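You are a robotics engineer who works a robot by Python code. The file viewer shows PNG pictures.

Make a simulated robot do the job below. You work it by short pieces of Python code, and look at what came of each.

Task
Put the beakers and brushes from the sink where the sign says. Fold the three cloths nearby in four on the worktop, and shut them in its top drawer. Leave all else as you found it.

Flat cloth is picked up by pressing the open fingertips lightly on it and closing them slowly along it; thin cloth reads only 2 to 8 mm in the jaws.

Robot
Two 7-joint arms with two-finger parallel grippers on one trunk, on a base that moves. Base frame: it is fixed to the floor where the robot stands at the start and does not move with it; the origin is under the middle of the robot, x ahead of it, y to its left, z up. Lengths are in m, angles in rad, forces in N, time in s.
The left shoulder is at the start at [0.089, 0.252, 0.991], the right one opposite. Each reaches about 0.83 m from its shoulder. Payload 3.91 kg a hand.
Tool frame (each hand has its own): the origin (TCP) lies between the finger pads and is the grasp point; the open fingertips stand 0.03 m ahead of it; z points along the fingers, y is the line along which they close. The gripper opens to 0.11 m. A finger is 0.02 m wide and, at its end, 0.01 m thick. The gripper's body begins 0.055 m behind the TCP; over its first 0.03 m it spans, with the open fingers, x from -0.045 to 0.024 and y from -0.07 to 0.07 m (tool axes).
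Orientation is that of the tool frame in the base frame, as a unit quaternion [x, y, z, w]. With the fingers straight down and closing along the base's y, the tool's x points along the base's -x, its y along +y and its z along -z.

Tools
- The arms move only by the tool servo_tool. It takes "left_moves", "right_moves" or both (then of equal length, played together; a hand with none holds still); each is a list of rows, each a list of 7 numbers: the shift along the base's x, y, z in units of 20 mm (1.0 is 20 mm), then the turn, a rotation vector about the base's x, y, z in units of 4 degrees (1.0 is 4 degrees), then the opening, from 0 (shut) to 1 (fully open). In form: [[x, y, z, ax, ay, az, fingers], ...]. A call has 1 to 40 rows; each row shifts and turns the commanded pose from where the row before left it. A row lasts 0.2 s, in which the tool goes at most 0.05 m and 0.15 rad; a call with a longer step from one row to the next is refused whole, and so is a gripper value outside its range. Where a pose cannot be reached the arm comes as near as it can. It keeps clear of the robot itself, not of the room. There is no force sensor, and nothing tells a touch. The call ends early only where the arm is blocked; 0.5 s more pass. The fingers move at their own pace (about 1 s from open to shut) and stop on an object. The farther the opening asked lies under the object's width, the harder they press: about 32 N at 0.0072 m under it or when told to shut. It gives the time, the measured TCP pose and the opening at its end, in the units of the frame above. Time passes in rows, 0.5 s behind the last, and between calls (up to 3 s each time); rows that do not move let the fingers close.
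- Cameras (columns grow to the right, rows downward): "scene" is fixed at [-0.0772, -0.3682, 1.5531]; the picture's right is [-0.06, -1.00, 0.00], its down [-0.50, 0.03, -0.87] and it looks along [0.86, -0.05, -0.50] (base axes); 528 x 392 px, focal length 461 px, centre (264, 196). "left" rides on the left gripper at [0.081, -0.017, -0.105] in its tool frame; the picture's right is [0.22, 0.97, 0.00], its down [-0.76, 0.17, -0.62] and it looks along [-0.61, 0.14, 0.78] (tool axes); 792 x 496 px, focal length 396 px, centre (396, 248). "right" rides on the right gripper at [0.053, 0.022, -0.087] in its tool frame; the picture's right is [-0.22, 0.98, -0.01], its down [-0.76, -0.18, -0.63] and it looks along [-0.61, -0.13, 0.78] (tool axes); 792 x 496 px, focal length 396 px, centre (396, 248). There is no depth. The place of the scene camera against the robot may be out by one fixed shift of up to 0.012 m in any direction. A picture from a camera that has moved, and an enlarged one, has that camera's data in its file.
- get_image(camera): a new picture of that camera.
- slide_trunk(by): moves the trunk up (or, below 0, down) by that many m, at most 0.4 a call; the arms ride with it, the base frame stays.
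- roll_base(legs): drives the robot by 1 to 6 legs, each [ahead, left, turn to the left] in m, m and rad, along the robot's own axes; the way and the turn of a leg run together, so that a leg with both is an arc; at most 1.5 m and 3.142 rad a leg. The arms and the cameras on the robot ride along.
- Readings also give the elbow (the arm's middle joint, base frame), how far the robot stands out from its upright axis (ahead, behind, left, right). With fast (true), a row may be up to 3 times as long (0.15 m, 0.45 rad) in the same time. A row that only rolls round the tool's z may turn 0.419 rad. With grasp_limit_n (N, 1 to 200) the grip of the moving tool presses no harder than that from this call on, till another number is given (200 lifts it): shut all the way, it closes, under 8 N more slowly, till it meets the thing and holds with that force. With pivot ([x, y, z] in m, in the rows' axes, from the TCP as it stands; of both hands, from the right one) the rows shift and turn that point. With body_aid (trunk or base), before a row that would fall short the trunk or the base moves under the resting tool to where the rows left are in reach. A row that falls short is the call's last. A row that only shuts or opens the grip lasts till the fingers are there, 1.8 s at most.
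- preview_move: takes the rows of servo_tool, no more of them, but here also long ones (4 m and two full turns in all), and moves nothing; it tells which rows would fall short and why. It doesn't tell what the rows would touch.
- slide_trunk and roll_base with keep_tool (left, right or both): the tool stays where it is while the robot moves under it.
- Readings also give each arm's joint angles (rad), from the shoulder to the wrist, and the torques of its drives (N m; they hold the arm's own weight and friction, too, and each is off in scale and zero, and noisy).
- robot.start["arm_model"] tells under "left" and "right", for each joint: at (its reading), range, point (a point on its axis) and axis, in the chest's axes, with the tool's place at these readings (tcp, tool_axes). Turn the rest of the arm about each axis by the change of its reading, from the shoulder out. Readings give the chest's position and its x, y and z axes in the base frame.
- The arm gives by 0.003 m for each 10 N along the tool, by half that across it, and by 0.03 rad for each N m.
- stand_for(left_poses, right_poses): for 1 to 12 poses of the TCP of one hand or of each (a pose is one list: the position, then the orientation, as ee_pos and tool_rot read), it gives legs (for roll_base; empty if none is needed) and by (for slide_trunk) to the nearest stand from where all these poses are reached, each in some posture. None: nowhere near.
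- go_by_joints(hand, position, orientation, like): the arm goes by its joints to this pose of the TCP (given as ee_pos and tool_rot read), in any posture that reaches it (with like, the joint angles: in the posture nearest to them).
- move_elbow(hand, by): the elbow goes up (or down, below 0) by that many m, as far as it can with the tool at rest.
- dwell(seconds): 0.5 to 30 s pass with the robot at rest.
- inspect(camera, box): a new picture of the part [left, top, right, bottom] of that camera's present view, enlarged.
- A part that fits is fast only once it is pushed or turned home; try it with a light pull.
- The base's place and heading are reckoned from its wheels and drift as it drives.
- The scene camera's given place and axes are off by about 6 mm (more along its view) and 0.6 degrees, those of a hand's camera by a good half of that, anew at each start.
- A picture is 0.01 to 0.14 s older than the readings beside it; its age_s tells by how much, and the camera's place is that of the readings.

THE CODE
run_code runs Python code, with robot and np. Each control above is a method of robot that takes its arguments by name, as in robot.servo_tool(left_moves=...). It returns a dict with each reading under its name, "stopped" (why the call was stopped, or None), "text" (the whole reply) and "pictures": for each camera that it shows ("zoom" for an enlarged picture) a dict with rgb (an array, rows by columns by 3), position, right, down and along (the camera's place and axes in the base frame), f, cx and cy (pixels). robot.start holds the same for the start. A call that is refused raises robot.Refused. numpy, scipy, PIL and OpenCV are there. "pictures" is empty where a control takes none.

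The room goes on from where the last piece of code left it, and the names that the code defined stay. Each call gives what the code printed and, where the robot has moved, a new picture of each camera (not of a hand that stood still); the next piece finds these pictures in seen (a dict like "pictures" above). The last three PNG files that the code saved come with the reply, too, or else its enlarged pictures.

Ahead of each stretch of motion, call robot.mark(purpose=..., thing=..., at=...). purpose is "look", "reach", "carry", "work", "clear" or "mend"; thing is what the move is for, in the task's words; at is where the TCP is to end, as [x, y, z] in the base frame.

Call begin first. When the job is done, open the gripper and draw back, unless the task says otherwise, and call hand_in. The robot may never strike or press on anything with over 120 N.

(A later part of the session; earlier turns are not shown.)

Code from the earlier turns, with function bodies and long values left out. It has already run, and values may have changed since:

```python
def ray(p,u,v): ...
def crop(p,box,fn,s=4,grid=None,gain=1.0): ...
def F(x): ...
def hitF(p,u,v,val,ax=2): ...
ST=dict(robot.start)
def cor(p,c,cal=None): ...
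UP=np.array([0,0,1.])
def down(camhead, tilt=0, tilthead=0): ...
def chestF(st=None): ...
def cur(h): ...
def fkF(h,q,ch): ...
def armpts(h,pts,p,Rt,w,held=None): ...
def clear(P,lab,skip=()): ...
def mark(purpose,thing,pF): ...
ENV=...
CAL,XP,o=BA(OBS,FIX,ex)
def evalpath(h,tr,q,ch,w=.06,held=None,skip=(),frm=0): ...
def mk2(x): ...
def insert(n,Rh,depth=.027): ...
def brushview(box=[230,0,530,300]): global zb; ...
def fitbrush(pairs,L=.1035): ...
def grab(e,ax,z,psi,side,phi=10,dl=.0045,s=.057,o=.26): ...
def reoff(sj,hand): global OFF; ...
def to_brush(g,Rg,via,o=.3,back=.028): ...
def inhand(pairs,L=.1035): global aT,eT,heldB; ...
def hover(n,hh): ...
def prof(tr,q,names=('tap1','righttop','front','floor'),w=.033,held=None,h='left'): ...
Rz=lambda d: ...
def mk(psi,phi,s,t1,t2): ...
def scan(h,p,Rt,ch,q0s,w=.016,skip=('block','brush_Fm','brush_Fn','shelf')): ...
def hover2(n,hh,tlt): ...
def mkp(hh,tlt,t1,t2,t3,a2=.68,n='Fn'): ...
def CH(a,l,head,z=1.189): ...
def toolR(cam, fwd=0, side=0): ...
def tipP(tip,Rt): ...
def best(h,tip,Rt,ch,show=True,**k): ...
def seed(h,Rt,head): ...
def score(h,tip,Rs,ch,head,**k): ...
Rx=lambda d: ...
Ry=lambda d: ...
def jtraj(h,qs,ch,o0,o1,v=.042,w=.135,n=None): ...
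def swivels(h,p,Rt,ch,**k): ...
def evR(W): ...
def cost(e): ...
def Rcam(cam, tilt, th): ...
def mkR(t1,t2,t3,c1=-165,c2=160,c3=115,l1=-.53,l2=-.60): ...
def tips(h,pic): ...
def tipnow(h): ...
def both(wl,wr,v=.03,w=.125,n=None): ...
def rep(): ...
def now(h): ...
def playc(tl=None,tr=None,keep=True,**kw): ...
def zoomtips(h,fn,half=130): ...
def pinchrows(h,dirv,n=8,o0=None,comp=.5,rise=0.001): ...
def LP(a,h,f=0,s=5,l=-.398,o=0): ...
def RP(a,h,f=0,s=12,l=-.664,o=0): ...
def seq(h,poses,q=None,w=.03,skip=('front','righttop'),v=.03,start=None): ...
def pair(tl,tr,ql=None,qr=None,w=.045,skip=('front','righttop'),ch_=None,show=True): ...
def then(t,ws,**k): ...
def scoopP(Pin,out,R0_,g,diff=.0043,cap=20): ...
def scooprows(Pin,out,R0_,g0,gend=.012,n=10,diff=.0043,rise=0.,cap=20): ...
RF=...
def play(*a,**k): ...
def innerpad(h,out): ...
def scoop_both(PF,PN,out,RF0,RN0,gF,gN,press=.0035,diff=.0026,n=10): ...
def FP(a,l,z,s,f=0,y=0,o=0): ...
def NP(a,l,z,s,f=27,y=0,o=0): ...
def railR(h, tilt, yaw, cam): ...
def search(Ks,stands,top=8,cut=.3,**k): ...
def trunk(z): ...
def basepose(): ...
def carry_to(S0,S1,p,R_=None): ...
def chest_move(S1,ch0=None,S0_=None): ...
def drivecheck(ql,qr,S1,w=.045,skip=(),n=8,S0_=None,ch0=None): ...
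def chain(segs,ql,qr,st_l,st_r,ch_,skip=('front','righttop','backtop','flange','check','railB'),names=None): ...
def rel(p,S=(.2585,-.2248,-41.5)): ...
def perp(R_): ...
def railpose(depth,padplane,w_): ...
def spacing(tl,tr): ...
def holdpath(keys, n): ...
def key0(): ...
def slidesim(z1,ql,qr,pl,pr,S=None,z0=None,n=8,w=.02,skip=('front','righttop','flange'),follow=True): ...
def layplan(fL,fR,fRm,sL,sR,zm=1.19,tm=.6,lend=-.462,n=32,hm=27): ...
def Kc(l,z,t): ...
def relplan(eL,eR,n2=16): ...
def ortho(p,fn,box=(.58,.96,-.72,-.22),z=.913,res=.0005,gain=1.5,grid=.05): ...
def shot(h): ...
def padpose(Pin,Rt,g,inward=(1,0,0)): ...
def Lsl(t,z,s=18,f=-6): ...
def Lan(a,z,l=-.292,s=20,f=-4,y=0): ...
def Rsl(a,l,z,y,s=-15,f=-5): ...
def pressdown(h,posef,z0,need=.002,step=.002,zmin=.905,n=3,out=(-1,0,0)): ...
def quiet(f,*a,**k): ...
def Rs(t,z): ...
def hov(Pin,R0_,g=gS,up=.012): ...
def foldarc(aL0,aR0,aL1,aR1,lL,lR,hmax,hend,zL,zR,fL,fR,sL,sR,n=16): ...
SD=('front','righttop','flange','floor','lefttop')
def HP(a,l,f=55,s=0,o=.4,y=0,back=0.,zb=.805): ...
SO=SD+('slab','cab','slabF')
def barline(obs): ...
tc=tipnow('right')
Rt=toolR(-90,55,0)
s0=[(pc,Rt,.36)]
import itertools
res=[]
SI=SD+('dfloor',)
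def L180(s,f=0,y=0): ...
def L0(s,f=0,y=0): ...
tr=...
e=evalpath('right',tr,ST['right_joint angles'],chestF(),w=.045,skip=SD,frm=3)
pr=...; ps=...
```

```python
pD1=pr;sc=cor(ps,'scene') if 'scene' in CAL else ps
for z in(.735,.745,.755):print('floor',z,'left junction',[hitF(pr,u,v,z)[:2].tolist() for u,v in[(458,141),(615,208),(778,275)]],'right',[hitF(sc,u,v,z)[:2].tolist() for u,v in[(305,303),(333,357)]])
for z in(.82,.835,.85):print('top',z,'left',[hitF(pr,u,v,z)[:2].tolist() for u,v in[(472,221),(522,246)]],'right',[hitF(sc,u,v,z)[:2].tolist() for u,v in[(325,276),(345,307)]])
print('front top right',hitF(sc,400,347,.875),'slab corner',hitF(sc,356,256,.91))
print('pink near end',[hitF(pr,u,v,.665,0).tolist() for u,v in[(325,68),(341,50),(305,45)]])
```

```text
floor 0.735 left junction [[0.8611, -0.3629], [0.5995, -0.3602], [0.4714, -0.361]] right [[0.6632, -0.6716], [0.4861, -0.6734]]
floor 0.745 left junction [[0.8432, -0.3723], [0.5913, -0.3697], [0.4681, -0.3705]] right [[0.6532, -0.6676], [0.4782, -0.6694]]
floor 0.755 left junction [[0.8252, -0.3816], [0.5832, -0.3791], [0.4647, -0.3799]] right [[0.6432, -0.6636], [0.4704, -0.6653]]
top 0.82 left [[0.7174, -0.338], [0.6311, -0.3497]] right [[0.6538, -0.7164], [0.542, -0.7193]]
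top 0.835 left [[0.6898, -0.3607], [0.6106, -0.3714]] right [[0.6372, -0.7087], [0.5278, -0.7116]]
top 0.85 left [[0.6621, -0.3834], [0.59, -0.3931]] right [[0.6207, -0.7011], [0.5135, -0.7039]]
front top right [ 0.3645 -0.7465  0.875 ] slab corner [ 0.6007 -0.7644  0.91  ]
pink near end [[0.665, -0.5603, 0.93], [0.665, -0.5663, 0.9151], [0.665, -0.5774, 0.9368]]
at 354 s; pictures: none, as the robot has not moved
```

```python
ENV['dL']=('b',[.36,.64,-.375,-.36,.74,.838]);ENV['dR']=('b',[.36,.64,-.73,-.712,.74,.838])
RLc=toolR(-90,0,16);RRp=Rz(8)@down(180,12,0);outP=Rz(8)@np.array([0,1.,0]);gP=.052
def hov2(Pin,out,R0_,g,up):
    t,Rt=scoopP(np.array(Pin)+UP*up,out,R0_,g,.004);return (t,Rt,g/.11)
PLc=np.array([.808,-.35,.917]);PRp=np.array([.751,-.583,.922])
segs=[([(np.array([.79,-.345,.985]),RLc,gP/.11),hov2(PLc,(-1,0,0),RLc,gP,.035)],[(np.array([.62,-.555,.99]),toolR(-135,35,0),.45),hov2(PRp,outP,RRp,gP,.035)]),
 ([hov2(PLc,(-1,0,0),RLc,.008,0)],[hov2(PRp,outP,RRp,.008,0)]),
 ([(np.array([.80,-.32,1.05]),toolR(-90,5,16),0)],[(np.array([.72,-.60,1.06]),NP(0,0,0,10,12)[1],0)]),
 ([(np.array([.78,-.32,1.05]),toolR(-90,5,16),0)],[(np.array([.54,-.64,1.04]),NP(0,0,0,12,14)[1],0),(np.array([.515,-.685,.90]),NP(0,0,0,15,12)[1],0)]),
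 ([(np.array([.78,-.32,1.05]),toolR(-90,5,16),0)],[(np.array([.515,-.63,.835]),NP(0,0,0,15,12)[1],0),(np.array([.515,-.575,.77]),NP(0,0,0,15,12)[1],0)]),
 ([(np.array([.76,-.33,1.05]),toolR(-90,5,16),0)],[(np.array([.515,-.58,.86]),NP(0,0,0,15,15)[1],.3),(np.array([.56,-.66,1.0]),Rz(30)@Rx(40)@down(180,5,0),.3),(np.array([.58,-.68,1.12]),Rz(35)@Rx(45)@down(180,5,0),.3)]),
 ([(np.array([.58,-.44,1.03]),toolR(-90,5,16),0),(np.array([.565,-.46,.87]),toolR(-90,5,16),0),(np.array([.47,-.46,.765]),toolR(-90,0,16),0)],[(np.array([.58,-.68,1.12]),Rz(35)@Rx(45)@down(180,5,0),.3)])]
_=chain(segs,ST['left_joint angles'],ST['right_joint angles'],now('left'),now('right'),chestF(),skip=SI)
```

```text
seg 0
left 15 [1.44, 0.65, -1.42, 1.7, -1.9, 1.29, 0.06] 0.034 ('slab', 'hand', 14) b 0.214 mg 0.60 err 0.000 q4 1.66-1.71
right 15 [1.16, -0.02, -0.64, 1.09, 0.51, -1.71, -0.14] 0.040 ('slab', 'hand', 14) b 0.113 mg 0.11 err 0.000 q4 1.09-2.40
 apart 0.095 at row 14
seg 1
left 4 [1.41, 0.63, -1.53, 1.75, -2.25, 1.24, 0.19] -0.005 ('slab', 'hand', 3) b 0.210 mg 0.61 err 0.000 q4 1.71-1.75
right 4 [1.11, 0.01, -0.79, 1.12, 0.31, -1.6, -0.1] 0.001 ('slab', 'hand', 3) b 0.118 mg 0.32 err 0.000 q4 1.10-1.12
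 apart 0.082 at row 3
seg 2
left 6 [1.6, 0.74, -1.34, 1.77, -1.75, 1.44, 0.02] 0.012 ('slab', 'hand', 0) b 0.214 mg 0.57 err 0.000 q4 1.77-1.79
right 6 [1.27, 0.05, -0.59, 1.26, 0.46, -1.95, -0.04] 0.018 ('slab', 'hand', 0) b 0.120 mg 0.05 err 0.000 q4 1.15-1.26
 apart 0.090 at row 0
seg 3
left 10 [1.6, 0.74, -1.35, 1.84, -1.76, 1.45, 0.09] 0.098 ('tap1', 'fore', 0) b 0.214 mg 0.56 err 0.000 q4 1.78-1.84
right 10 [0.86, 0.8, -0.85, 1.9, 0.73, -1.59, 0.17] -0.009 ('towel', 'elbow', 5) b 0.153 mg 0.05 err 0.000 q4 1.38-2.02
 apart 0.175 at row 0
seg 4
left 6 [1.6, 0.74, -1.35, 1.84, -1.76, 1.45, 0.09] 0.103 ('tap1', 'fore', 0) b 0.214 mg 0.56 err 0.000 q4 1.84-1.84
right 6 [0.66, 0.61, -1.04, 1.83, 0.4, -1.47, 0.38] 0.008 ('towel', 'elbow', 0) b 0.148 mg 0.43 err 0.000 q4 1.83-1.90
 apart 0.307 at row 5
seg 5
left 13 [1.6, 0.71, -1.35, 1.87, -1.77, 1.46, 0.15] 0.104 ('tap1', 'fore', 0) b 0.204 mg 0.55 err 0.000 q4 1.84-1.87
right 13 [1.29, 0.76, -0.94, 2.11, 0.63, -1.78, -0.29] -0.010 ('towel', 'elbow', 8) b 0.144 mg 0.22 err 0.000 q4 1.89-2.12
 apart 0.271 at row 6
seg 6
left 15 [1.14, -0.0, -1.78, 1.52, -2.37, 1.16, 0.73] 0.008 ('slab', 'hand', 9) b 0.107 mg 0.40 err 0.000 q4 1.52-1.95
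right 15 [1.29, 0.76, -0.94, 2.11, 0.63, -1.78, -0.29] 0.005 ('towel', 'elbow', 0) b 0.171 mg 0.22 err 0.000 q4 2.11-2.11
 apart 0.077 at row 6
at 354 s; pictures: none, as the robot has not moved
```

```python
RRc=toolR(-90,0,-4);RLp=Rz(8)@down(180,0,0)
def hov3(Pin,out,R0_,g,up,diff=.004):
    t,Rt=scoopP(np.array(Pin)+UP*up,out,R0_,g,diff);return (t,Rt,g/.11)
T=lambda a,l,z,R_,o=0:(np.array([a,l,z]),R_,o)
Lwait=T(.73,-.17,1.05,toolR(-135,0,15),.47)
Rw=T(.53,-.66,1.0,toolR(-90,55,10),.3)
segs=[([Lwait],[T(.63,-.47,.985,toolR(-90,42,-4),.47),T(.785,-.35,.955,toolR(-90,18,-4),.47)]),
 ([Lwait],[T(.80,-.35,.922,toolR(-90,22,-4))]),
 ([Lwait],[T(.78,-.37,1.04,toolR(-90,35,-4))]),
 ([T(.74,-.3,1.03,toolR(-160,0,15),.47)],[T(.60,-.55,1.03,toolR(-90,40,0)),T(.575,-.618,.90,toolR(-90,30,3))]),
 ([hov3([.751,-.583,.915],outP,Rx(6)@RLp,gP,.035)],[T(.52,-.618,.82,toolR(-90,15,3)),T(.475,-.618,.772,toolR(-90,3,3))]),
 ([hov3([.751,-.583,.915],outP,Rx(4)@RLp,.008,.0)],[T(.48,-.618,.757,toolR(-90,0,3),.3),T(.55,-.618,.757,toolR(-90,15,3),.3)]),
 ([T(.74,-.53,1.06,Rx(25)@RLp)],[T(.53,-.63,.86,toolR(-90,30,5),.3),Rw]),
 ([T(.66,-.46,1.06,toolR(-130,0,15)),T(.575,-.455,1.02,toolR(-90,10,8)),T(.575,-.455,.90,toolR(-90,15,8))],[Rw]),
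 ([T(.51,-.455,.825,toolR(-90,8,8)),T(.465,-.455,.768,toolR(-90,0,8))],[Rw])]
_=chain(segs,ST['left_joint angles'],ST['right_joint angles'],now('left'),now('right'),chestF(),skip=SI)
```

```text
seg 0
left 11 [1.56, 1.21, -1.32, 2.25, -1.59, 1.41, -0.73] 0.095 ('tap1', 'fore', 0) b 0.175 mg 0.26 err 0.000 q4 1.75-2.25
right 11 [1.19, -0.22, -0.97, 1.11, 0.67, -1.55, -1.16] 0.037 ('slab', 'hand', 10) b 0.104 mg 0.11 err 0.000 q4 1.11-2.40
 apart 0.102 at row 9
seg 1
left 3 [1.56, 1.21, -1.32, 2.25, -1.59, 1.41, -0.73] 0.133 ('slabF', 'hand', 0) b 0.175 mg 0.26 err 0.000 q4 2.25-2.25
right 3 [1.15, -0.22, -1.0, 1.06, 0.62, -1.4, -1.18] 0.003 ('slab', 'hand', 2) b 0.103 mg 0.19 err 0.000 q4 1.06-1.09
 apart 0.109 at row 0
seg 2
left 5 [1.56, 1.21, -1.32, 2.25, -1.59, 1.41, -0.73] 0.133 ('slabF', 'hand', 0) b 0.175 mg 0.26 err 0.000 q4 2.25-2.25
right 5 [1.17, -0.06, -0.93, 1.52, 0.59, -1.53, -1.07] 0.020 ('slab', 'hand', 0) b 0.106 mg 0.22 err 0.000 q4 1.15-1.52
 apart 0.109 at row 1
seg 3
left 12 [1.57, 0.79, -1.38, 1.95, -1.7, 1.42, -1.06] 0.111 ('tap1', 'fore', 11) b 0.175 mg 0.27 err 0.000 q4 1.95-2.24
right 12 [0.71, 0.71, -0.72, 1.93, 0.73, -1.32, -1.34] 0.008 ('slab', 'hand', 11) b 0.119 mg 0.34 err 0.000 q4 1.61-2.18
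 apart 0.126 at row 0
seg 4
left 9 [1.57, -0.2, -1.47, 0.53, -1.74, 1.32, -1.69] 0.033 ('slab', 'hand', 8) b 0.126 mg 0.21 err 0.000 q4 0.53-1.90
right 9 [0.66, 0.7, -0.88, 1.74, 0.75, -1.5, -1.4] 0.013 ('slab', 'hand', 0) b 0.190 mg 0.50 err 0.000 q4 1.74-1.92
 apart 0.163 at row 8
seg 5
left 5 [1.47, -0.07, -1.48, 0.75, -1.82, 1.04, -1.59] -0.006 ('slab', 'hand', 4) b 0.128 mg 0.23 err 0.000 q4 0.58-0.75
right 5 [0.68, 0.59, -0.87, 1.58, 0.67, -1.27, -1.44] 0.025 ('slab', 'hand', 4) b 0.165 mg 0.49 err 0.000 q4 1.58-1.65
 apart 0.129 at row 2
seg 6
left 8 [1.65, 0.2, -1.39, 1.24, -1.73, 1.26, -1.38] 0.006 ('slab', 'hand', 0) b 0.137 mg 0.37 err 0.000 q4 0.82-1.24
right 8 [0.41, 1.03, -0.45, 2.25, 0.59, -0.9, -1.14] 0.017 ('railR', 'elbow', 7) b 0.176 mg 0.26 err 0.000 q4 1.68-2.25
 apart 0.142 at row 0
seg 7
left 17 [1.48, 0.03, -1.72, 1.65, -2.14, 1.5, 0.69] 0.004 ('slab', 'hand', 16) b 0.141 mg 0.37 err 0.000 q4 1.28-1.74
right 17 [0.41, 1.03, -0.45, 2.25, 0.59, -0.9, -1.14] 0.017 ('railR', 'elbow', 0) b 0.176 mg 0.26 err 0.000 q4 2.25-2.25
 apart 0.092 at row 16
seg 8
left 6 [1.19, -0.08, -1.81, 1.43, -2.2, 1.23, 0.7] 0.018 ('slab', 'hand', 0) b 0.108 mg 0.32 err 0.000 q4 1.43-1.64
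right 6 [0.41, 1.03, -0.45, 2.25, 0.59, -0.9, -1.14] 0.017 ('railR', 'elbow', 0) b 0.176 mg 0.26 err 0.000 q4 2.25-2.25
 apart 0.086 at row 1
at 354 s; pictures: none, as the robot has not moved
```

```python
RRc=toolR(-90,14,-4);PRc=np.array([.803,-.352,.9235])
tl,tr=both([T(.74,-.19,1.05,toolR(-135,0,15),gP/.11)],[T(.63,-.47,.99,toolR(-90,42,-4),gP/.11),hov3(PRc,(-1,0,0),RRc,gP,.04)],v=.03)
o=pair(tl,tr,skip=SI)
if o['dd']>.04 and o['right']['d']>.015:
    mark('reach','checked cloth',tr[-1][0]);playc(tl,tr);rep();print(innerpad('right',(-1,0,0)))
    pr=shot('right');ortho(pr,'b.png',z=.926,box=(.68,.96,-.55,-.22),res=.0004)
```

```text
left 14 [1.56, 1.14, -1.32, 2.19, -1.6, 1.42, -0.72] 0.095 ('slab', 'hand', 0) b 0.182 mg 0.32 err 0.000 q4 1.74-2.19
right 14 [1.19, -0.19, -0.97, 1.17, 0.67, -1.58, -1.14] 0.042 ('slab', 'hand', 13) b 0.105 mg 0.11 err 0.000 q4 1.17-2.40
 apart 0.083 at row 12
t 357.1 stopped None
left F [ 0.7398 -0.1824  1.0789] z [ 0.   -0.26 -0.97] y [-0.71  0.68 -0.18] open 0.0514 q [1.55, 1.14, -1.3, 2.19, -1.6, 1.44, -0.72] elb [0.73 0.17 1.23]
right F [ 0.7671 -0.354   0.99  ] z [ 0.31  0.07 -0.95] y [-0.95  0.   -0.31] open 0.0515 q [1.18, -0.19, -0.96, 1.18, 0.66, -1.58, -1.14] elb [ 0.43 -0.48  1.09]
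base F [ 0.2822 -0.1798] -34.1 chest [ 0.2735 -0.1738  1.253 ] tilt 10.0 out [0.55, 0.28, 0.61, 0.32] [-0.503, 0.012]
 miss left [-0.2 -0.1 -0.1] 0.36
 miss right [-0.7  0.1 -0.1] 0.14
 tip left [ 0.7398 -0.19    1.0499] tq [12.4, 2.5, 6.5, 0.4, 0.0, -0.6, -0.3]
 tip right [ 0.7764 -0.352   0.9615] tq [16.2, -5.1, 5.2, 6.4, -0.3, 0.4, 0.0]
[ 0.80086273 -0.35199041  0.9695046 ]
at 357 s; pictures: scene, right, left, b.png
```

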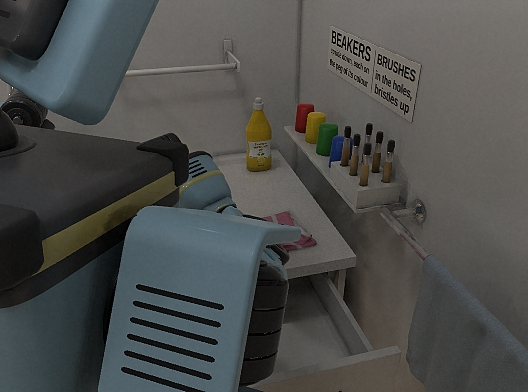

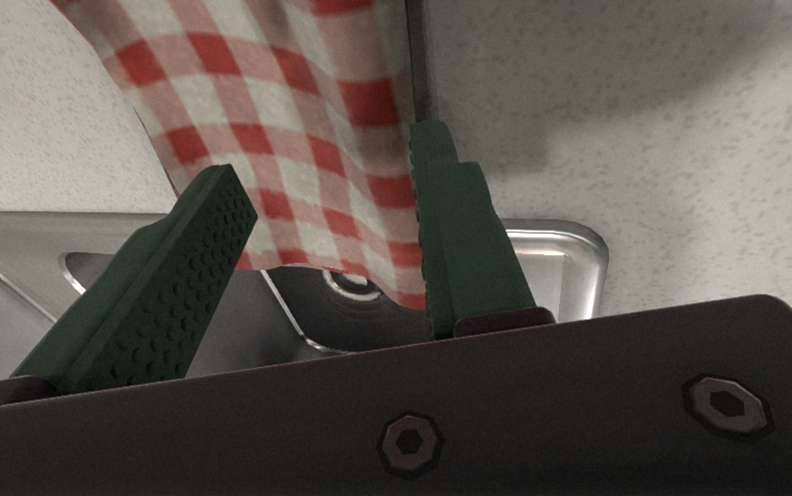

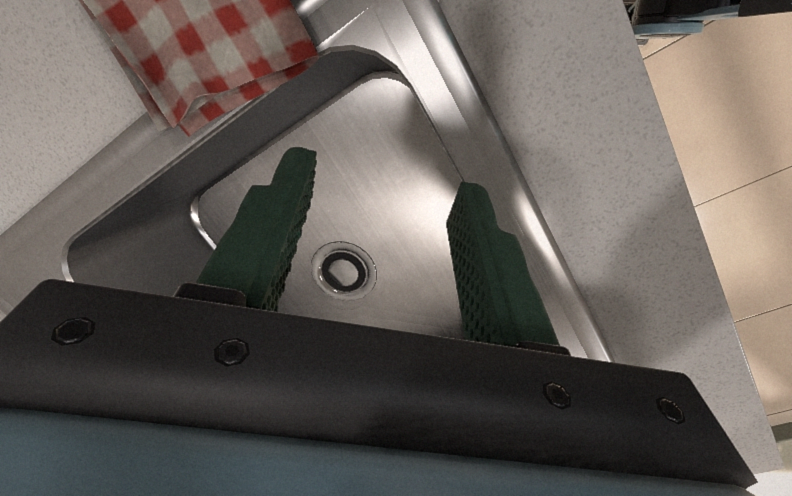

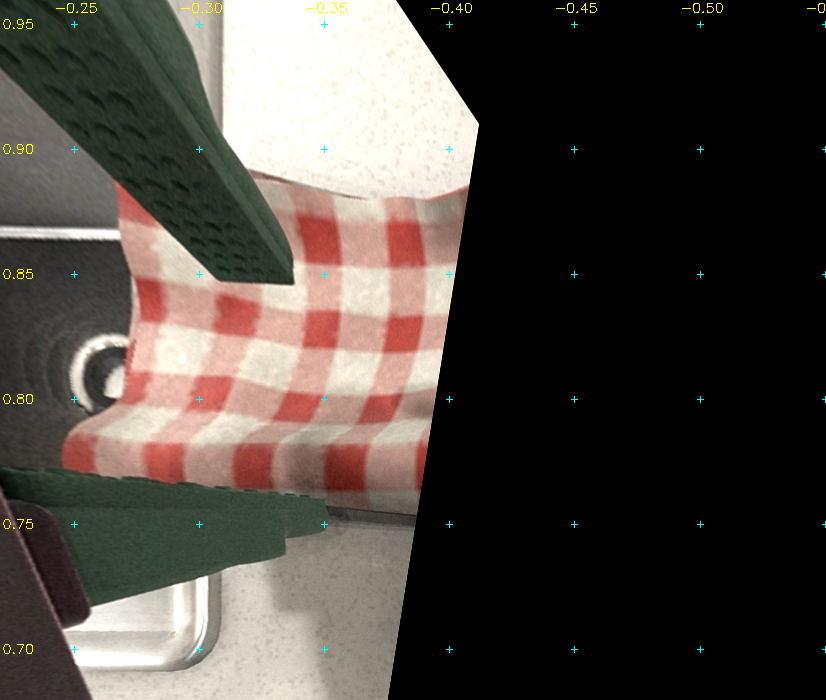

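```python
RRc=toolR(-90,0,-4);dif=.0075
pf=lambda z:hov3([.801,-.351,z],(-1,0,0),RRc,gP,0,dif)
tr=both(None,[pf(.924)],n=6)[1];e=evalpath('right',tr,ST['right_joint angles'],chestF(),w=.05,skip=SO);print(e['q'].round(2),e['mg'],e['err'])
if e['err']<.001 and e['mg']>.05:
    zc,m=quiet(pressdown,'right',pf,.9245,need=.001,step=.002,zmin=.918,n=6);print(zc,m,(tipnow('right')-pf(zc)[0]).round(4))
    if m>.0008:
        tr=scooprows(np.array([.801,-.351,zc+m-.0013]),(-1,0,0),RRc,gP,gend=.01,n=8,diff=dif,rise=.001,cap=20);playc(None,tr,grasp_limit_n=200)
    rep();zoomtips('right','b.png',170)
```

```text
[ 1.23 -0.31 -0.96  0.85  0.72 -1.58 -1.24] 0.09642357668584756 7.838210393609248e-06
0.9215 0.001824833352520594 [-0.0005 -0.0004  0.0018]
t 362.2 stopped None
left F [ 0.7395 -0.182   1.0787] z [ 0.   -0.26 -0.97] y [-0.71  0.68 -0.18] open 0.0514 q [1.54, 1.14, -1.3, 2.19, -1.6, 1.44, -0.72] elb [0.73 0.17 1.23]
right F [ 0.7865 -0.3524  0.9523] z [ 0.35  0.07 -0.93] y [-0.94  0.   -0.35] open 0.0043 q [1.16, -0.22, -0.99, 1.05, 0.63, -1.43, -1.19] elb [ 0.43 -0.47  1.09]
base F [ 0.2822 -0.1798] -34.1 chest [ 0.2732 -0.1736  1.2531] tilt 10.0 out [0.56, 0.28, 0.61, 0.32] [-0.503, 0.012]
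 miss right [0.4 0.7 2.9] 0.68
 tip left [ 0.7396 -0.1897  1.0497] tq [12.6, 0.8, 6.5, 0.8, 0.1, -0.6, -0.3]
 tip right [ 0.797  -0.3502  0.9243] tq [14.0, -4.2, 3.8, 5.0, -0.1, -0.2, -0.0]
at 362 s; pictures: scene, right, b.png
```

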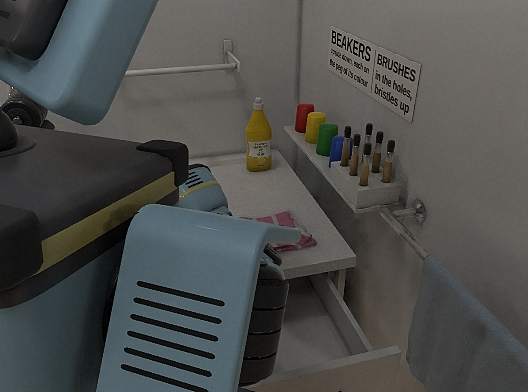

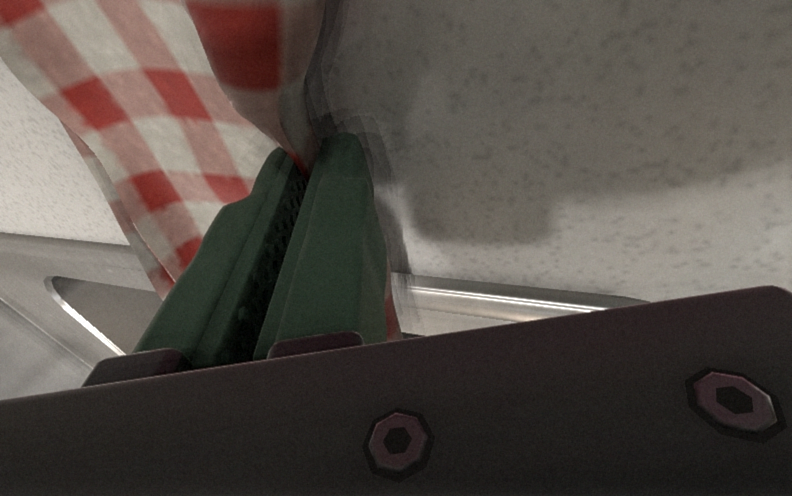

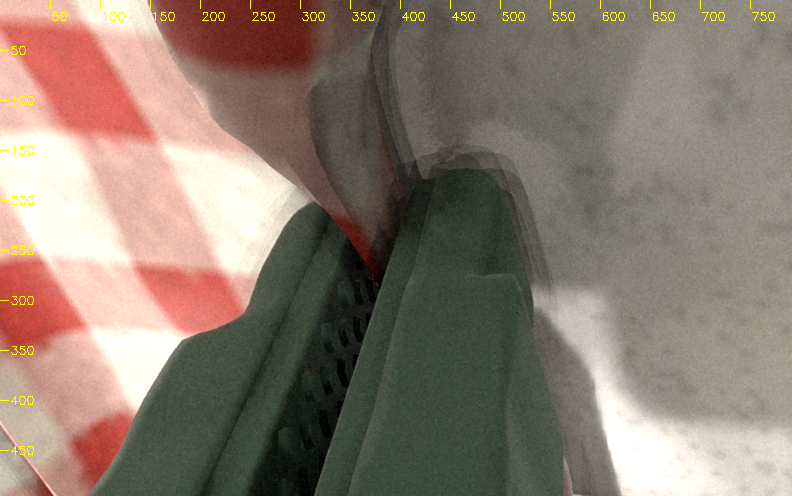

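```python
t_=tipnow('right')
tr=both(None,[T(.803,-.352,.955,toolR(-90,22,-4)),T(.81,-.358,1.01,toolR(-90,26,-4)),T(.78,-.38,1.055,toolR(-90,33,-4))],n=9)[1];o=pair(None,tr,skip=SI)
mark('carry','checked cloth',(.47,-.618,.80));playc(None,tr);rep()
z_=robot.inspect(camera='scene',box=[180,160,340,280])['pictures']['zoom'];crop(z_,(0,0,z_['rgb'].shape[1],z_['rgb'].shape[0]),'a.png',1,None,1.7)
```

```text
left 9 [1.55, 1.14, -1.3, 2.19, -1.6, 1.43, -0.72] 0.132 ('slabF', 'hand', 0) b 0.182 mg 0.32 err 0.000 q4 2.19-2.19
right 9 [1.21, -0.06, -0.89, 1.49, 0.63, -1.58, -1.1] 0.011 ('slab', 'hand', 0) b 0.105 mg 0.17 err 0.000 q4 1.05-1.49
 apart 0.084 at row 3
t 364.5 stopped None
left F [ 0.7398 -0.1823  1.0792] z [ 0.   -0.26 -0.97] y [-0.71  0.68 -0.18] open 0.0514 q [1.55, 1.14, -1.3, 2.19, -1.6, 1.44, -0.72] elb [0.73 0.17 1.23]
right F [ 0.7628 -0.3818  1.0804] z [ 0.54  0.06 -0.84] y [-0.84  0.   -0.54] open 0.0037 q [1.21, -0.06, -0.9, 1.49, 0.63, -1.59, -1.09] elb [ 0.42 -0.52  1.1 ]
base F [ 0.2822 -0.1798] -34.1 chest [ 0.2735 -0.1737  1.253 ] tilt 10.0 out [0.55, 0.28, 0.61, 0.32] [-0.503, 0.012]
 miss right [-0.9  0.3  0.3] 0.44
 tip left [ 0.7399 -0.19    1.0502] tq [12.6, 1.8, 6.5, 0.3, 0.1, -0.5, -0.4]
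 tip right [ 0.7791 -0.3799  1.0553] tq [17.2, -4.6, 6.1, 5.5, -0.3, 0.5, -0.1]
at 365 s; pictures: scene, right, a.png
```

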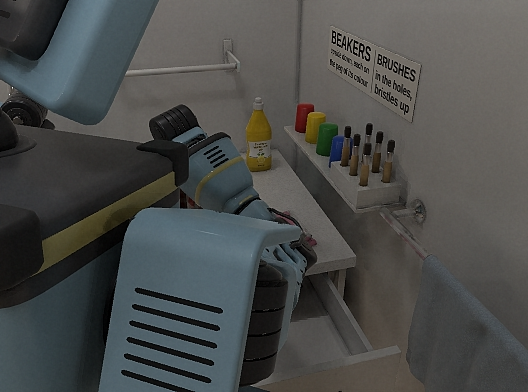

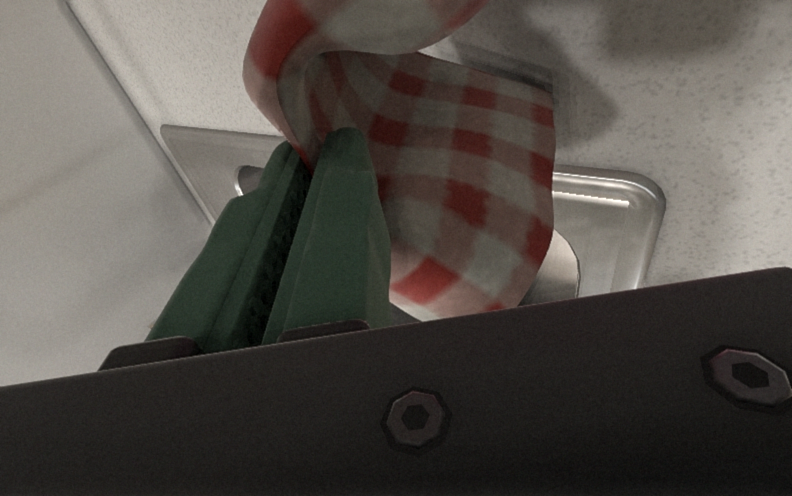

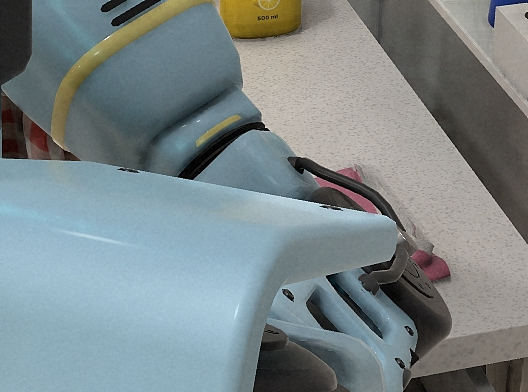

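```python
pr=shot('right');pin=tipnow('right')-cur('right')[1][:,2]*.012
def onsphere(p,u,v,c,r):
    o,d=ray(p,u,v);o=RF.T@o;d=RF.T@d;d/=np.linalg.norm(d);b=(c-o)@d;q=r*r-((c-o)@(c-o)-b*b)
    return None if q<0 else [(o+d*(b+s*np.sqrt(q))-c).round(3).tolist() for s in(-1,1)]
print('pinch',pin.round(3),'cam',F(pr['position']))
for nm,u,v,r in[('spine +l end',520,305,.088),('side edge',553,215,.10),('bottom corner +l',553,90,.145),('bottom edge',430,55,.125),('-l wing',480,3,.08),('-l wing',262,20,.035)]:print(nm,onsphere(pr,u,v,pin,r))
crop(pr,(200,0,620,340),'a.png',2,50,2.)
```

```text
pinch [ 0.773 -0.381  1.065] cam [ 0.6977 -0.4342  1.1242]
spine +l end [[-0.069, -0.033, 0.043], [-0.042, 0.07, -0.034]]
side edge [[-0.073, -0.047, 0.05], [-0.043, 0.055, -0.072]]
bottom corner +l [[-0.084, -0.07, 0.095], [-0.023, 0.034, -0.139]]
bottom edge [[-0.083, -0.058, 0.073], [0.031, 0.008, -0.121]]
-l wing [[-0.06, -0.046, 0.026], [-0.016, -0.022, -0.075]]
-l wing None
at 366 s; pictures: a.png
```

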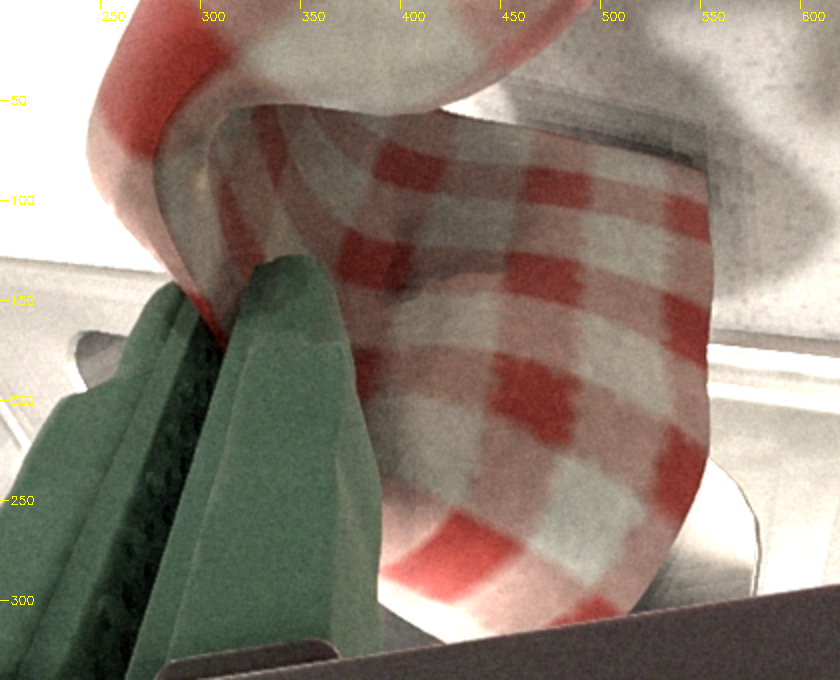

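```python
for aE,fE,s in[(.575,30,3),(.585,36,3),(.585,36,-4)]:
    tr=both(None,[T(.66,-.50,1.075,toolR(-90,38,0)),T(.52,-.60,1.03,toolR(-90,42,s)),T(aE-.125,-.612,.93,toolR(-90,32,s))],v=.03)[1]
    e=evalpath('right',tr,ST['right_joint angles'],chestF(),w=.01,skip=SI);print(aE,fE,'carry',len(tr),e['q'].round(2),round(e['d'],3),e['wl'],'b %.3f mg %.2f err %.3f'%(e['b'],e['mg'],e['err']))
    t2=then(tr,[T(aE-.11,-.612,.885,toolR(-90,26,s)),T(aE-.065,-.612,.835,toolR(-90,24,s)),T(aE-.025,-.612,.795,toolR(-90,fE-4,s)),T(aE,-.612,.772,toolR(-90,fE,s))],n=10)
    e=evalpath('right',t2,e['q'],chestF(),w=.01,skip=SI);print('   lay',e['q'].round(2),round(e['d'],3),e['wl'],'b %.3f mg %.2f err %.3f'%(e['b'],e['mg'],e['err']))
    t3=then(t2,[T(aE+.02,-.612,.772,toolR(-90,fE+8,s),.25)],n=3);e=evalpath('right',t3,e['q'],chestF(),w=.03,skip=SI);print('   sweep',round(e['d'],3),e['wl'])
    P,lab=armpts('right',fkF('right',e['q'],chestF())[2],t3[-1][0],t3[-1][1],.03,None);c=clear(P,lab,SD);print('   ',{k:(round(float(v[0]),3),v[1]) for k,v in c.items() if v[0]<.06})
```

```text
0.575 30 carry 18 [ 0.28  1.02 -0.38  2.33  0.81 -1.25 -1.3 ] 0.015 ('towel', 'elbow', 11) b 0.123 mg 0.14 err 0.000
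   lay [ 0.51  0.56 -0.69  1.67  0.56 -1.07 -1.5 ] 0.021 ('dfront', 'fore', 9) b 0.152 mg 0.21 err 0.000
   sweep 0.007 ('dfront', 'fore', 2)
    {'slab': (0.015, 'hand'), 'cab': (0.031, 'hand'), 'slabF': (0.015, 'hand'), 'dfront': (0.007, 'fore'), 'dR': (0.033, 'hand'), 'dfloor': (0.011, 'hand')}
0.585 36 carry 17 [ 0.33  0.99 -0.41  2.31  0.81 -1.27 -1.3 ] 0.015 ('towel', 'elbow', 11) b 0.123 mg 0.15 err 0.000
   lay [ 0.48  0.56 -0.67  1.66  0.54 -0.93 -1.51] 0.011 ('dfront', 'fore', 9) b 0.151 mg 0.24 err 0.000
   sweep -0.004 ('dfront', 'fore', 2)
    {'slab': (0.016, 'hand'), 'cab': (0.023, 'hand'), 'slabF': (0.016, 'hand'), 'dfront': (-0.004, 'fore'), 'dR': (0.029, 'hand'), 'dfloor': (0.008, 'hand')}
0.585 36 carry 18 [ 0.3   0.97 -0.32  2.25  0.99 -1.25 -1.45] 0.016 ('towel', 'elbow', 11) b 0.123 mg 0.21 err 0.000
   lay [ 0.48  0.55 -0.6   1.6   0.76 -0.94 -1.71] 0.011 ('dfront', 'fore', 9) b 0.150 mg 0.30 err 0.000
   sweep -0.004 ('dfront', 'fore', 2)
    {'slab': (0.015, 'hand'), 'cab': (0.023, 'hand'), 'slabF': (0.015, 'hand'), 'dfront': (-0.004, 'fore'), 'dR': (0.014, 'hand'), 'dfloor': (0.008, 'hand')}
at 366 s; pictures: none, as the robot has not moved
```

```python
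aE=.575
tr=both(None,[T(.66,-.43,1.06,toolR(-90,40,0)),T(.535,-.53,1.015,toolR(-90,44,2)),T(.465,-.605,.945,toolR(-90,35,3)),T(aE-.118,-.612,.905,toolR(-90,30,3))],n=17)[1]
PLp=np.array([.751,-.583,.915]);RLp=Rz(8)@down(180,2,0)
tl=[now('left')]*4;tl+=then(tl,[T(.745,-.36,1.03,toolR(-160,0,17),gP/.11),hov3(PLp,outP,Rx(7)@RLp,gP,.05)],n=13)
o=pair(tl,tr,w=.05,skip=SI)
if o['dd']>.04 and o['right']['d']>.012 and o['left']['err']<.002:
    playc(tl,tr);rep()
    pl,pr=shot('left'),shot('right');ortho(pl,'c.png',z=.92,box=(.62,.9,-.75,-.45),res=.0004)
    z_=robot.inspect(camera='scene',box=[230,260,410,392])['pictures']['zoom'];crop(z_,(0,0,z_['rgb'].shape[1],z_['rgb'].shape[0]),'a.png',1,None,1.7)
```

```text
left 17 [1.58, -0.14, -1.47, 0.65, -1.78, 1.33, -1.61] 0.046 ('slab', 'hand', 16) b 0.130 mg 0.26 err 0.000 q4 0.65-2.19
right 17 [0.4, 1.05, -0.58, 2.27, 0.78, -1.18, -1.24] 0.012 ('railR', 'elbow', 13) b 0.098 mg 0.07 err 0.000 q4 1.58-2.44
 apart 0.108 at row 0
t 370.0 stopped None
left F [ 0.7456 -0.5518  0.9927] z [ 0.04 -0.18 -0.98] y [-0.14  0.97 -0.19] open 0.0514 q [1.58, -0.15, -1.48, 0.64, -1.76, 1.32, -1.61] elb [ 0.65 -0.22  1.2 ]
right F [ 0.4418 -0.6108  0.93  ] z [ 0.5  -0.05 -0.86] y [-0.87  0.   -0.5 ] open 0.0037 q [0.4, 1.05, -0.58, 2.26, 0.78, -1.18, -1.24] elb [ 0.04 -0.66  1.08]
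base F [ 0.2821 -0.1798] -34.1 chest [ 0.273  -0.1734  1.2535] tilt 9.9 out [0.64, 0.28, 0.32, 0.61] [-0.503, 0.012]
 miss left [-0.4 -0.1  0.1] 0.18
 miss right [-0.2 -0.3 -0.9] 0.14
 tip left [ 0.7469 -0.5574  0.9632] tq [21.9, -0.8, 3.6, 1.8, 0.2, -0.5, -0.2]
 tip right [ 0.4568 -0.6123  0.9041] tq [7.4, 8.0, 6.9, 5.2, -0.4, 0.4, 0.0]
at 371 s; pictures: scene, right, left, c.png, a.png
```

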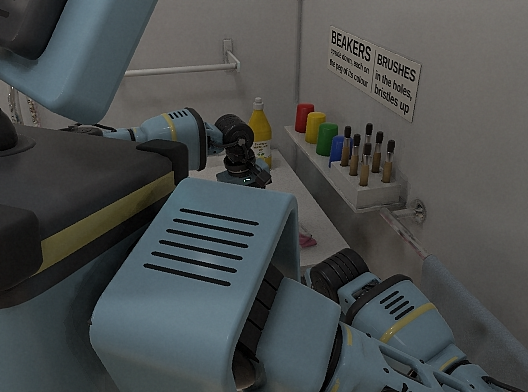

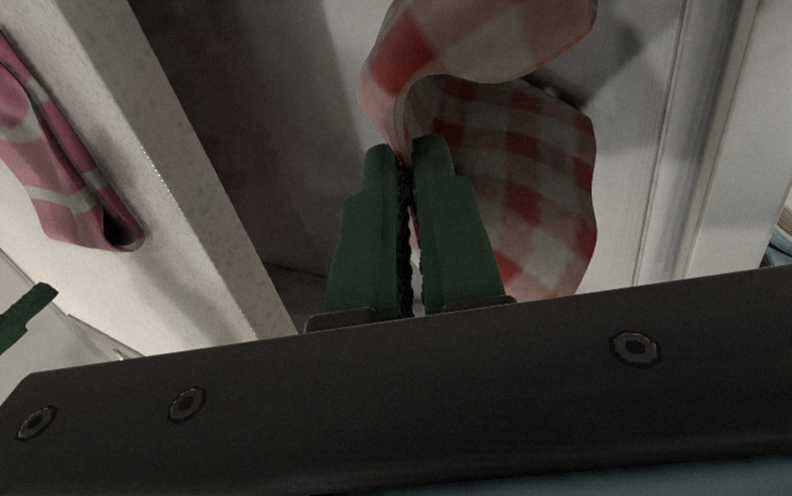

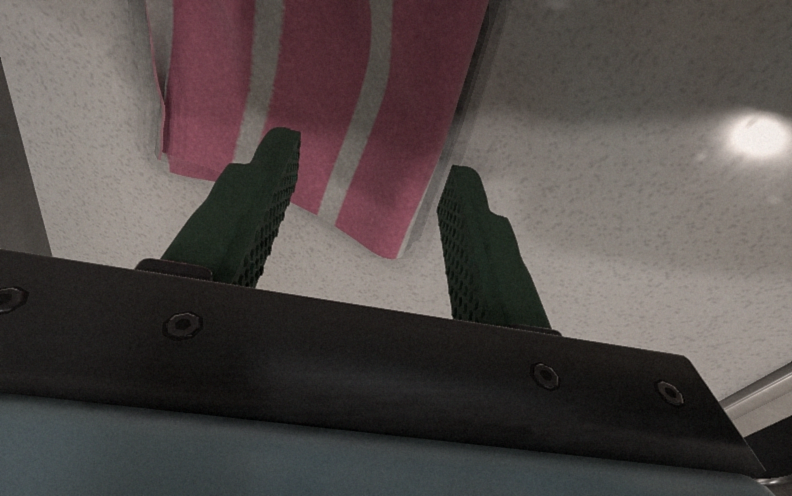

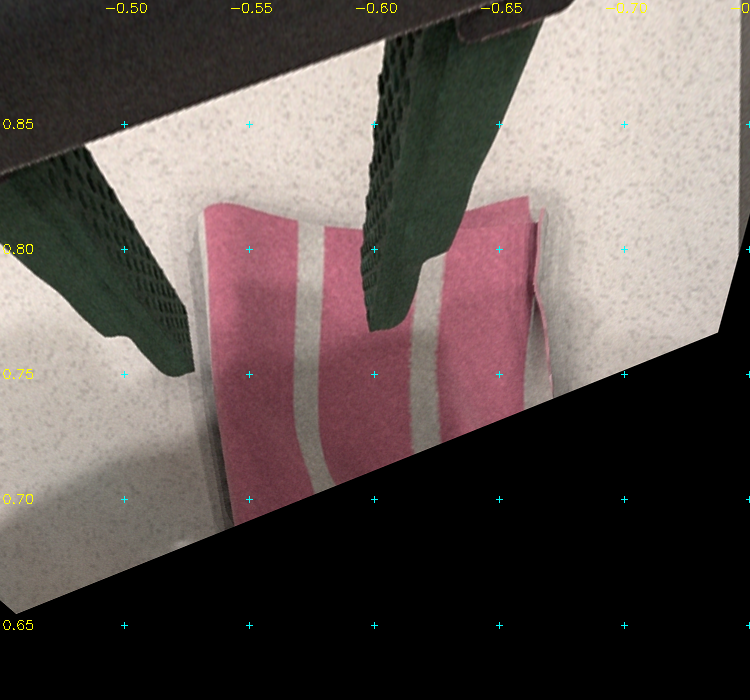

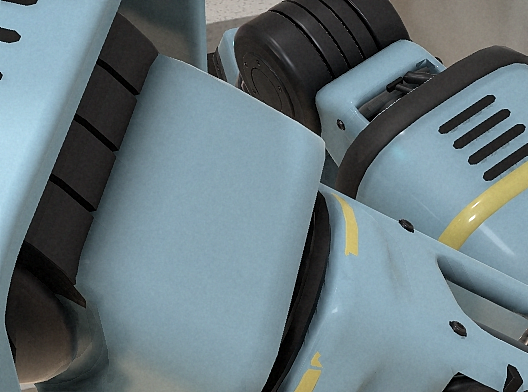

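```python
tr=both(None,[T(.482,-.612,.872,toolR(-90,27,3)),T(.535,-.612,.838,toolR(-90,26,3)),T(.565,-.612,.803,toolR(-90,28,3))],n=9)[1]
e=evalpath('right',tr,ST['right_joint angles'],chestF(),w=.01,skip=SI);print(round(e['d'],3),e['wl'])
if e['d']>.008:
    playc(None,tr);rep();pr=shot('right');crop(pr,(150,0,750,380),'a.png',2,50,2.)
```

```text
0.02 ('railR', 'elbow', 0)
t 372.7 stopped None
left F [ 0.7459 -0.5516  0.9927] z [ 0.05 -0.19 -0.98] y [-0.14  0.97 -0.19] open 0.0514 q [1.58, -0.15, -1.48, 0.65, -1.77, 1.32, -1.61] elb [ 0.65 -0.22  1.2 ]
right F [ 0.5511 -0.6102  0.8288] z [ 0.47 -0.05 -0.88] y [-0.88  0.01 -0.47] open 0.0037 q [0.59, 0.65, -0.78, 1.76, 0.62, -1.14, -1.39] elb [ 0.15 -0.62  1.01]
base F [ 0.2821 -0.1798] -34.1 chest [ 0.2731 -0.1733  1.2535] tilt 9.9 out [0.64, 0.28, 0.32, 0.52] [-0.503, 0.012]
 miss right [ 0.2  0.2 -0.7] 0.35
 tip left [ 0.7472 -0.5572  0.9633] tq [22.5, -0.9, 4.0, 2.2, 0.2, -0.5, -0.3]
 tip right [ 0.5651 -0.6119  0.8023] tq [11.5, 4.8, 6.4, 6.6, -0.3, 0.4, 0.0]
at 373 s; pictures: scene, right, a.png
```

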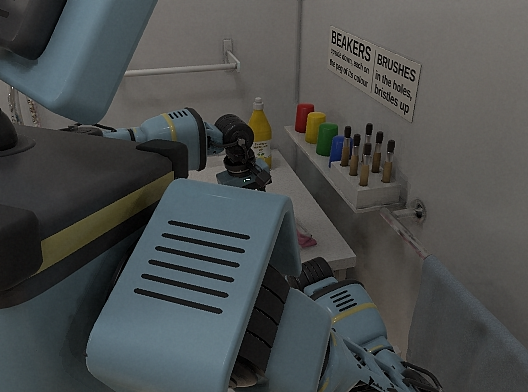

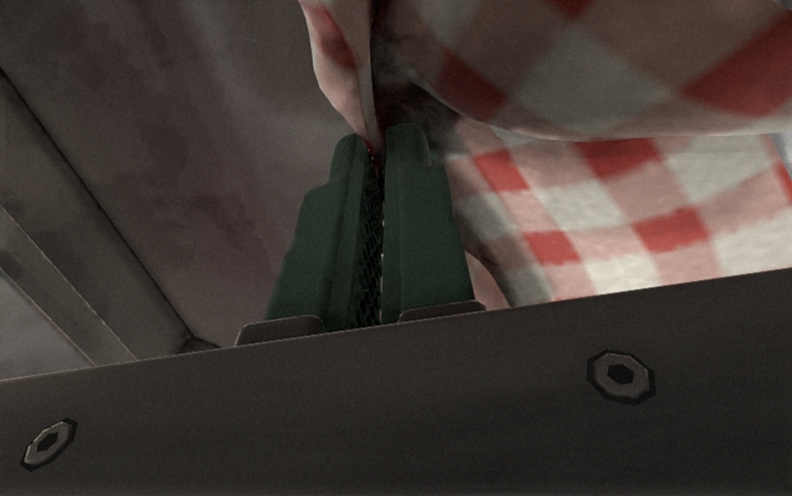

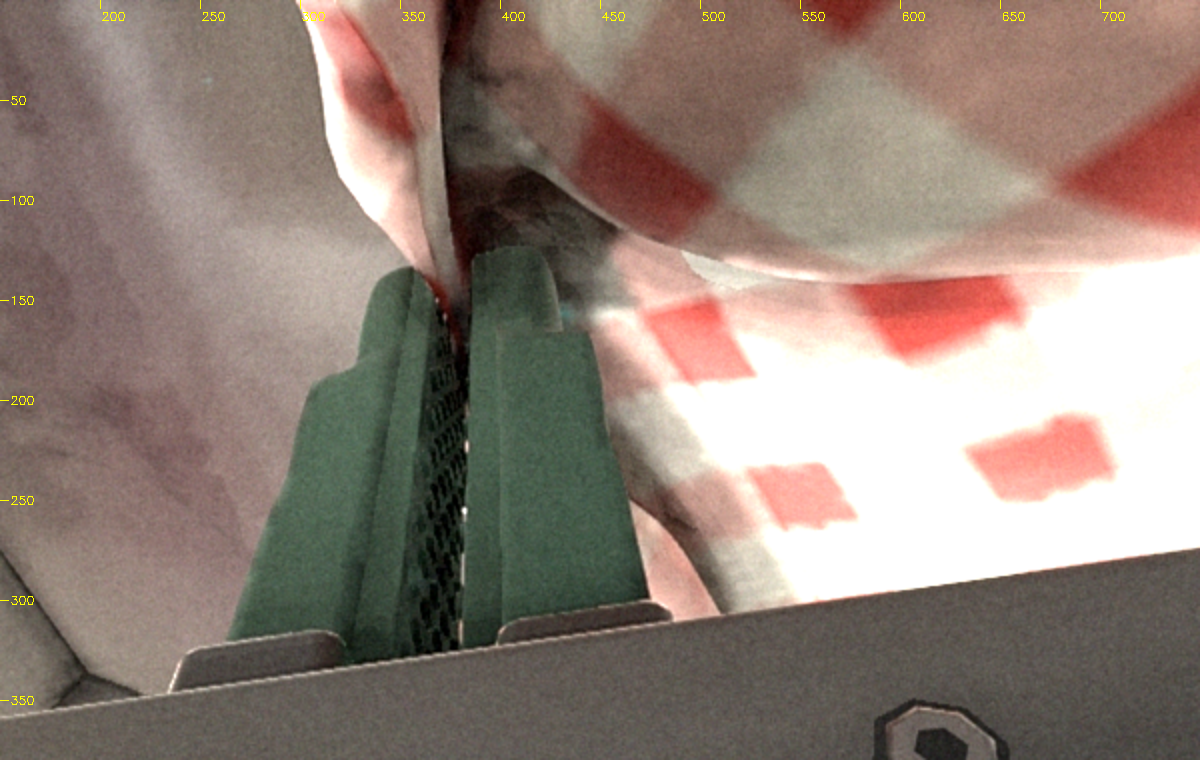

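```python
tr=both(None,[T(.576,-.612,.785,toolR(-90,29,3)),T(.582,-.612,.768,toolR(-90,30,3))],n=4)[1]
tr+=then(tr,[T(.583,-.612,.77,toolR(-90,30,3),.27)],n=3)
e=evalpath('right',tr,ST['right_joint angles'],chestF(),w=.03,skip=SI);print(round(e['d'],3),e['wl'])
if e['d']>.005:
    playc(None,tr);rep();pr=shot('right');crop(pr,(150,0,750,380),'a.png',2,50,1.5)
```

```text
0.013 ('slab', 'hand', 6)
t 374.8 stopped None
left F [ 0.745  -0.5499  0.9922] z [ 0.05 -0.19 -0.98] y [-0.14  0.97 -0.19] open 0.0514 q [1.58, -0.15, -1.48, 0.64, -1.77, 1.32, -1.61] elb [ 0.65 -0.22  1.2 ]
right F [ 0.5723 -0.6106  0.8122] z [ 0.52 -0.05 -0.85] y [-0.85  0.   -0.52] open 0.0267 q [0.6, 0.6, -0.79, 1.66, 0.6, -1.03, -1.42] elb [ 0.17 -0.61  1.  ]
base F [ 0.2822 -0.1798] -34.1 chest [ 0.2721 -0.1715  1.254 ] tilt 9.7 out [0.64, 0.28, 0.32, 0.51] [-0.503, 0.012]
 miss right [ 4.3 -0.2 16.3] 1.38
 tip left [ 0.7464 -0.5555  0.9628] tq [22.0, -1.2, 4.2, 1.7, 0.1, -0.4, -0.3]
 tip right [ 0.5879 -0.6123  0.7866] tq [-3.5, 6.2, -3.7, -3.1, 0.5, -3.1, -0.2]
at 375 s; pictures: scene, right, a.png
```

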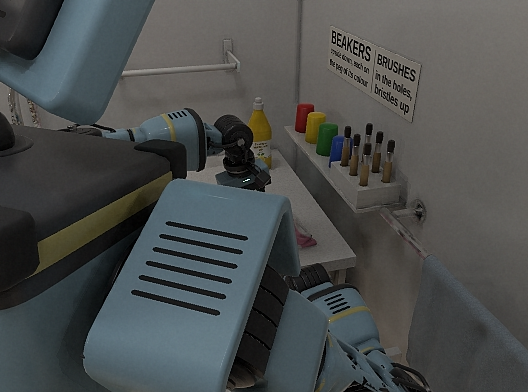

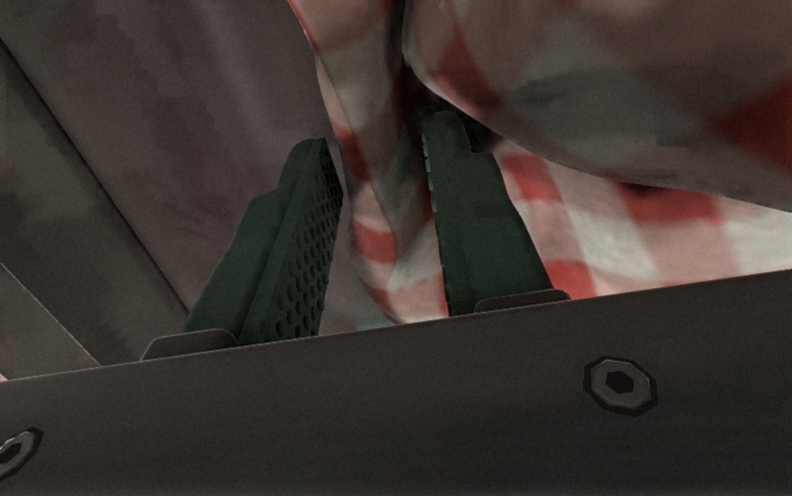

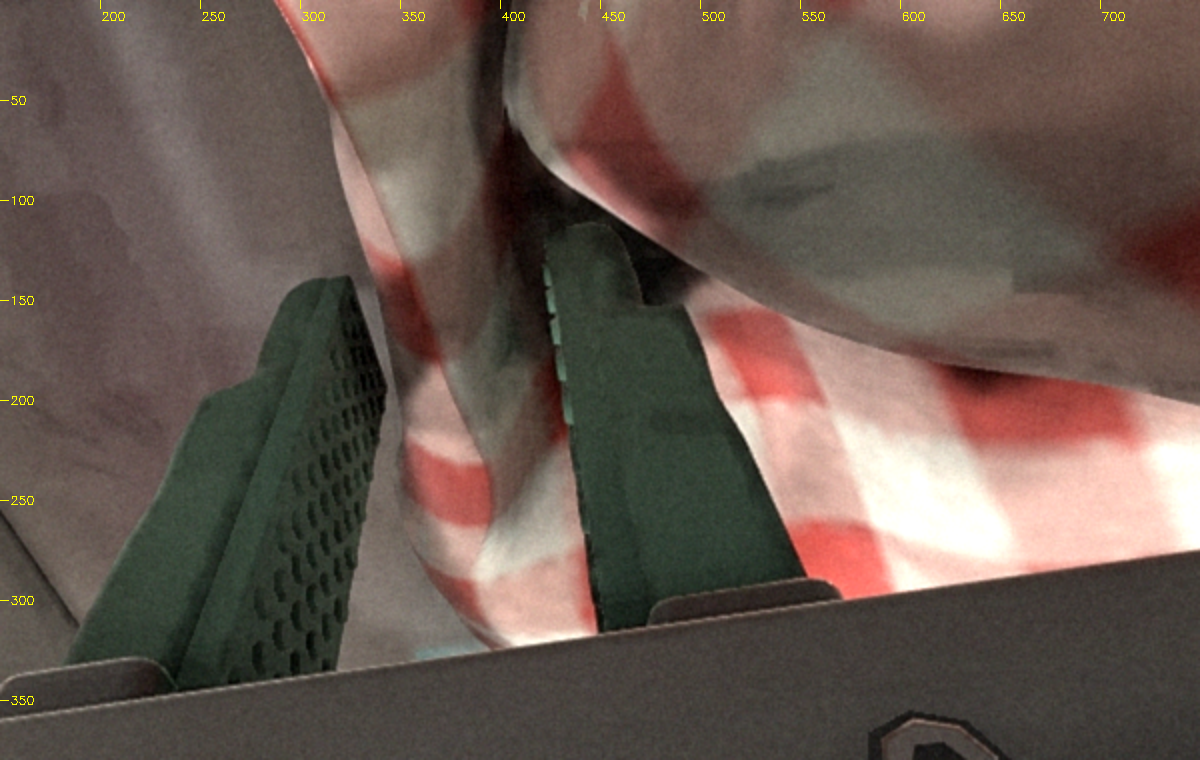

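```python
tr=both(None,[T(.586,-.612,.795,toolR(-90,30,3),.27)],n=2)[1]
tr+=then(tr,[T(.58,-.612,.825,toolR(-90,31,3),.3),T(.55,-.615,.88,toolR(-90,32,3),.4),T(.525,-.63,.93,toolR(-90,35,3),.45)],n=8)
e=evalpath('right',tr,ST['right_joint angles'],chestF(),w=.04,skip=SI);print(round(e['d'],3),e['wl'])
mark('clear','checked cloth',tr[-1][0]);playc(None,tr);rep();pr=shot('right');ortho(pr,'b.png',z=.778,box=(.34,.70,-.76,-.34),gain=2)
```

```text
0.007 ('slab', 'hand', 3)
t 377.7 stopped None
left F [ 0.7463 -0.5518  0.9933] z [ 0.05 -0.19 -0.98] y [-0.14  0.97 -0.19] open 0.0514 q [1.59, -0.15, -1.48, 0.65, -1.77, 1.32, -1.6] elb [ 0.65 -0.22  1.2 ]
right F [ 0.5079 -0.6288  0.9548] z [ 0.57 -0.05 -0.82] y [-0.82  0.   -0.57] open 0.0494 q [0.57, 0.9, -0.6, 2.12, 0.8, -1.22, -1.31] elb [ 0.1  -0.66  1.06]
base F [ 0.2822 -0.1798] -34.1 chest [ 0.2735 -0.1734  1.2534] tilt 10.0 out [0.64, 0.28, 0.32, 0.58] [-0.503, 0.012]
 miss right [ 0.1 -0.4  0.3] 0.31
 tip left [ 0.7476 -0.5574  0.9639] tq [22.2, -2.0, 4.1, 1.8, 0.1, -0.4, -0.4]
 tip right [ 0.525  -0.6304  0.9302] tq [9.5, 6.5, 7.0, 4.8, -0.3, 0.6, -0.0]
at 378 s; pictures: scene, right, b.png
```

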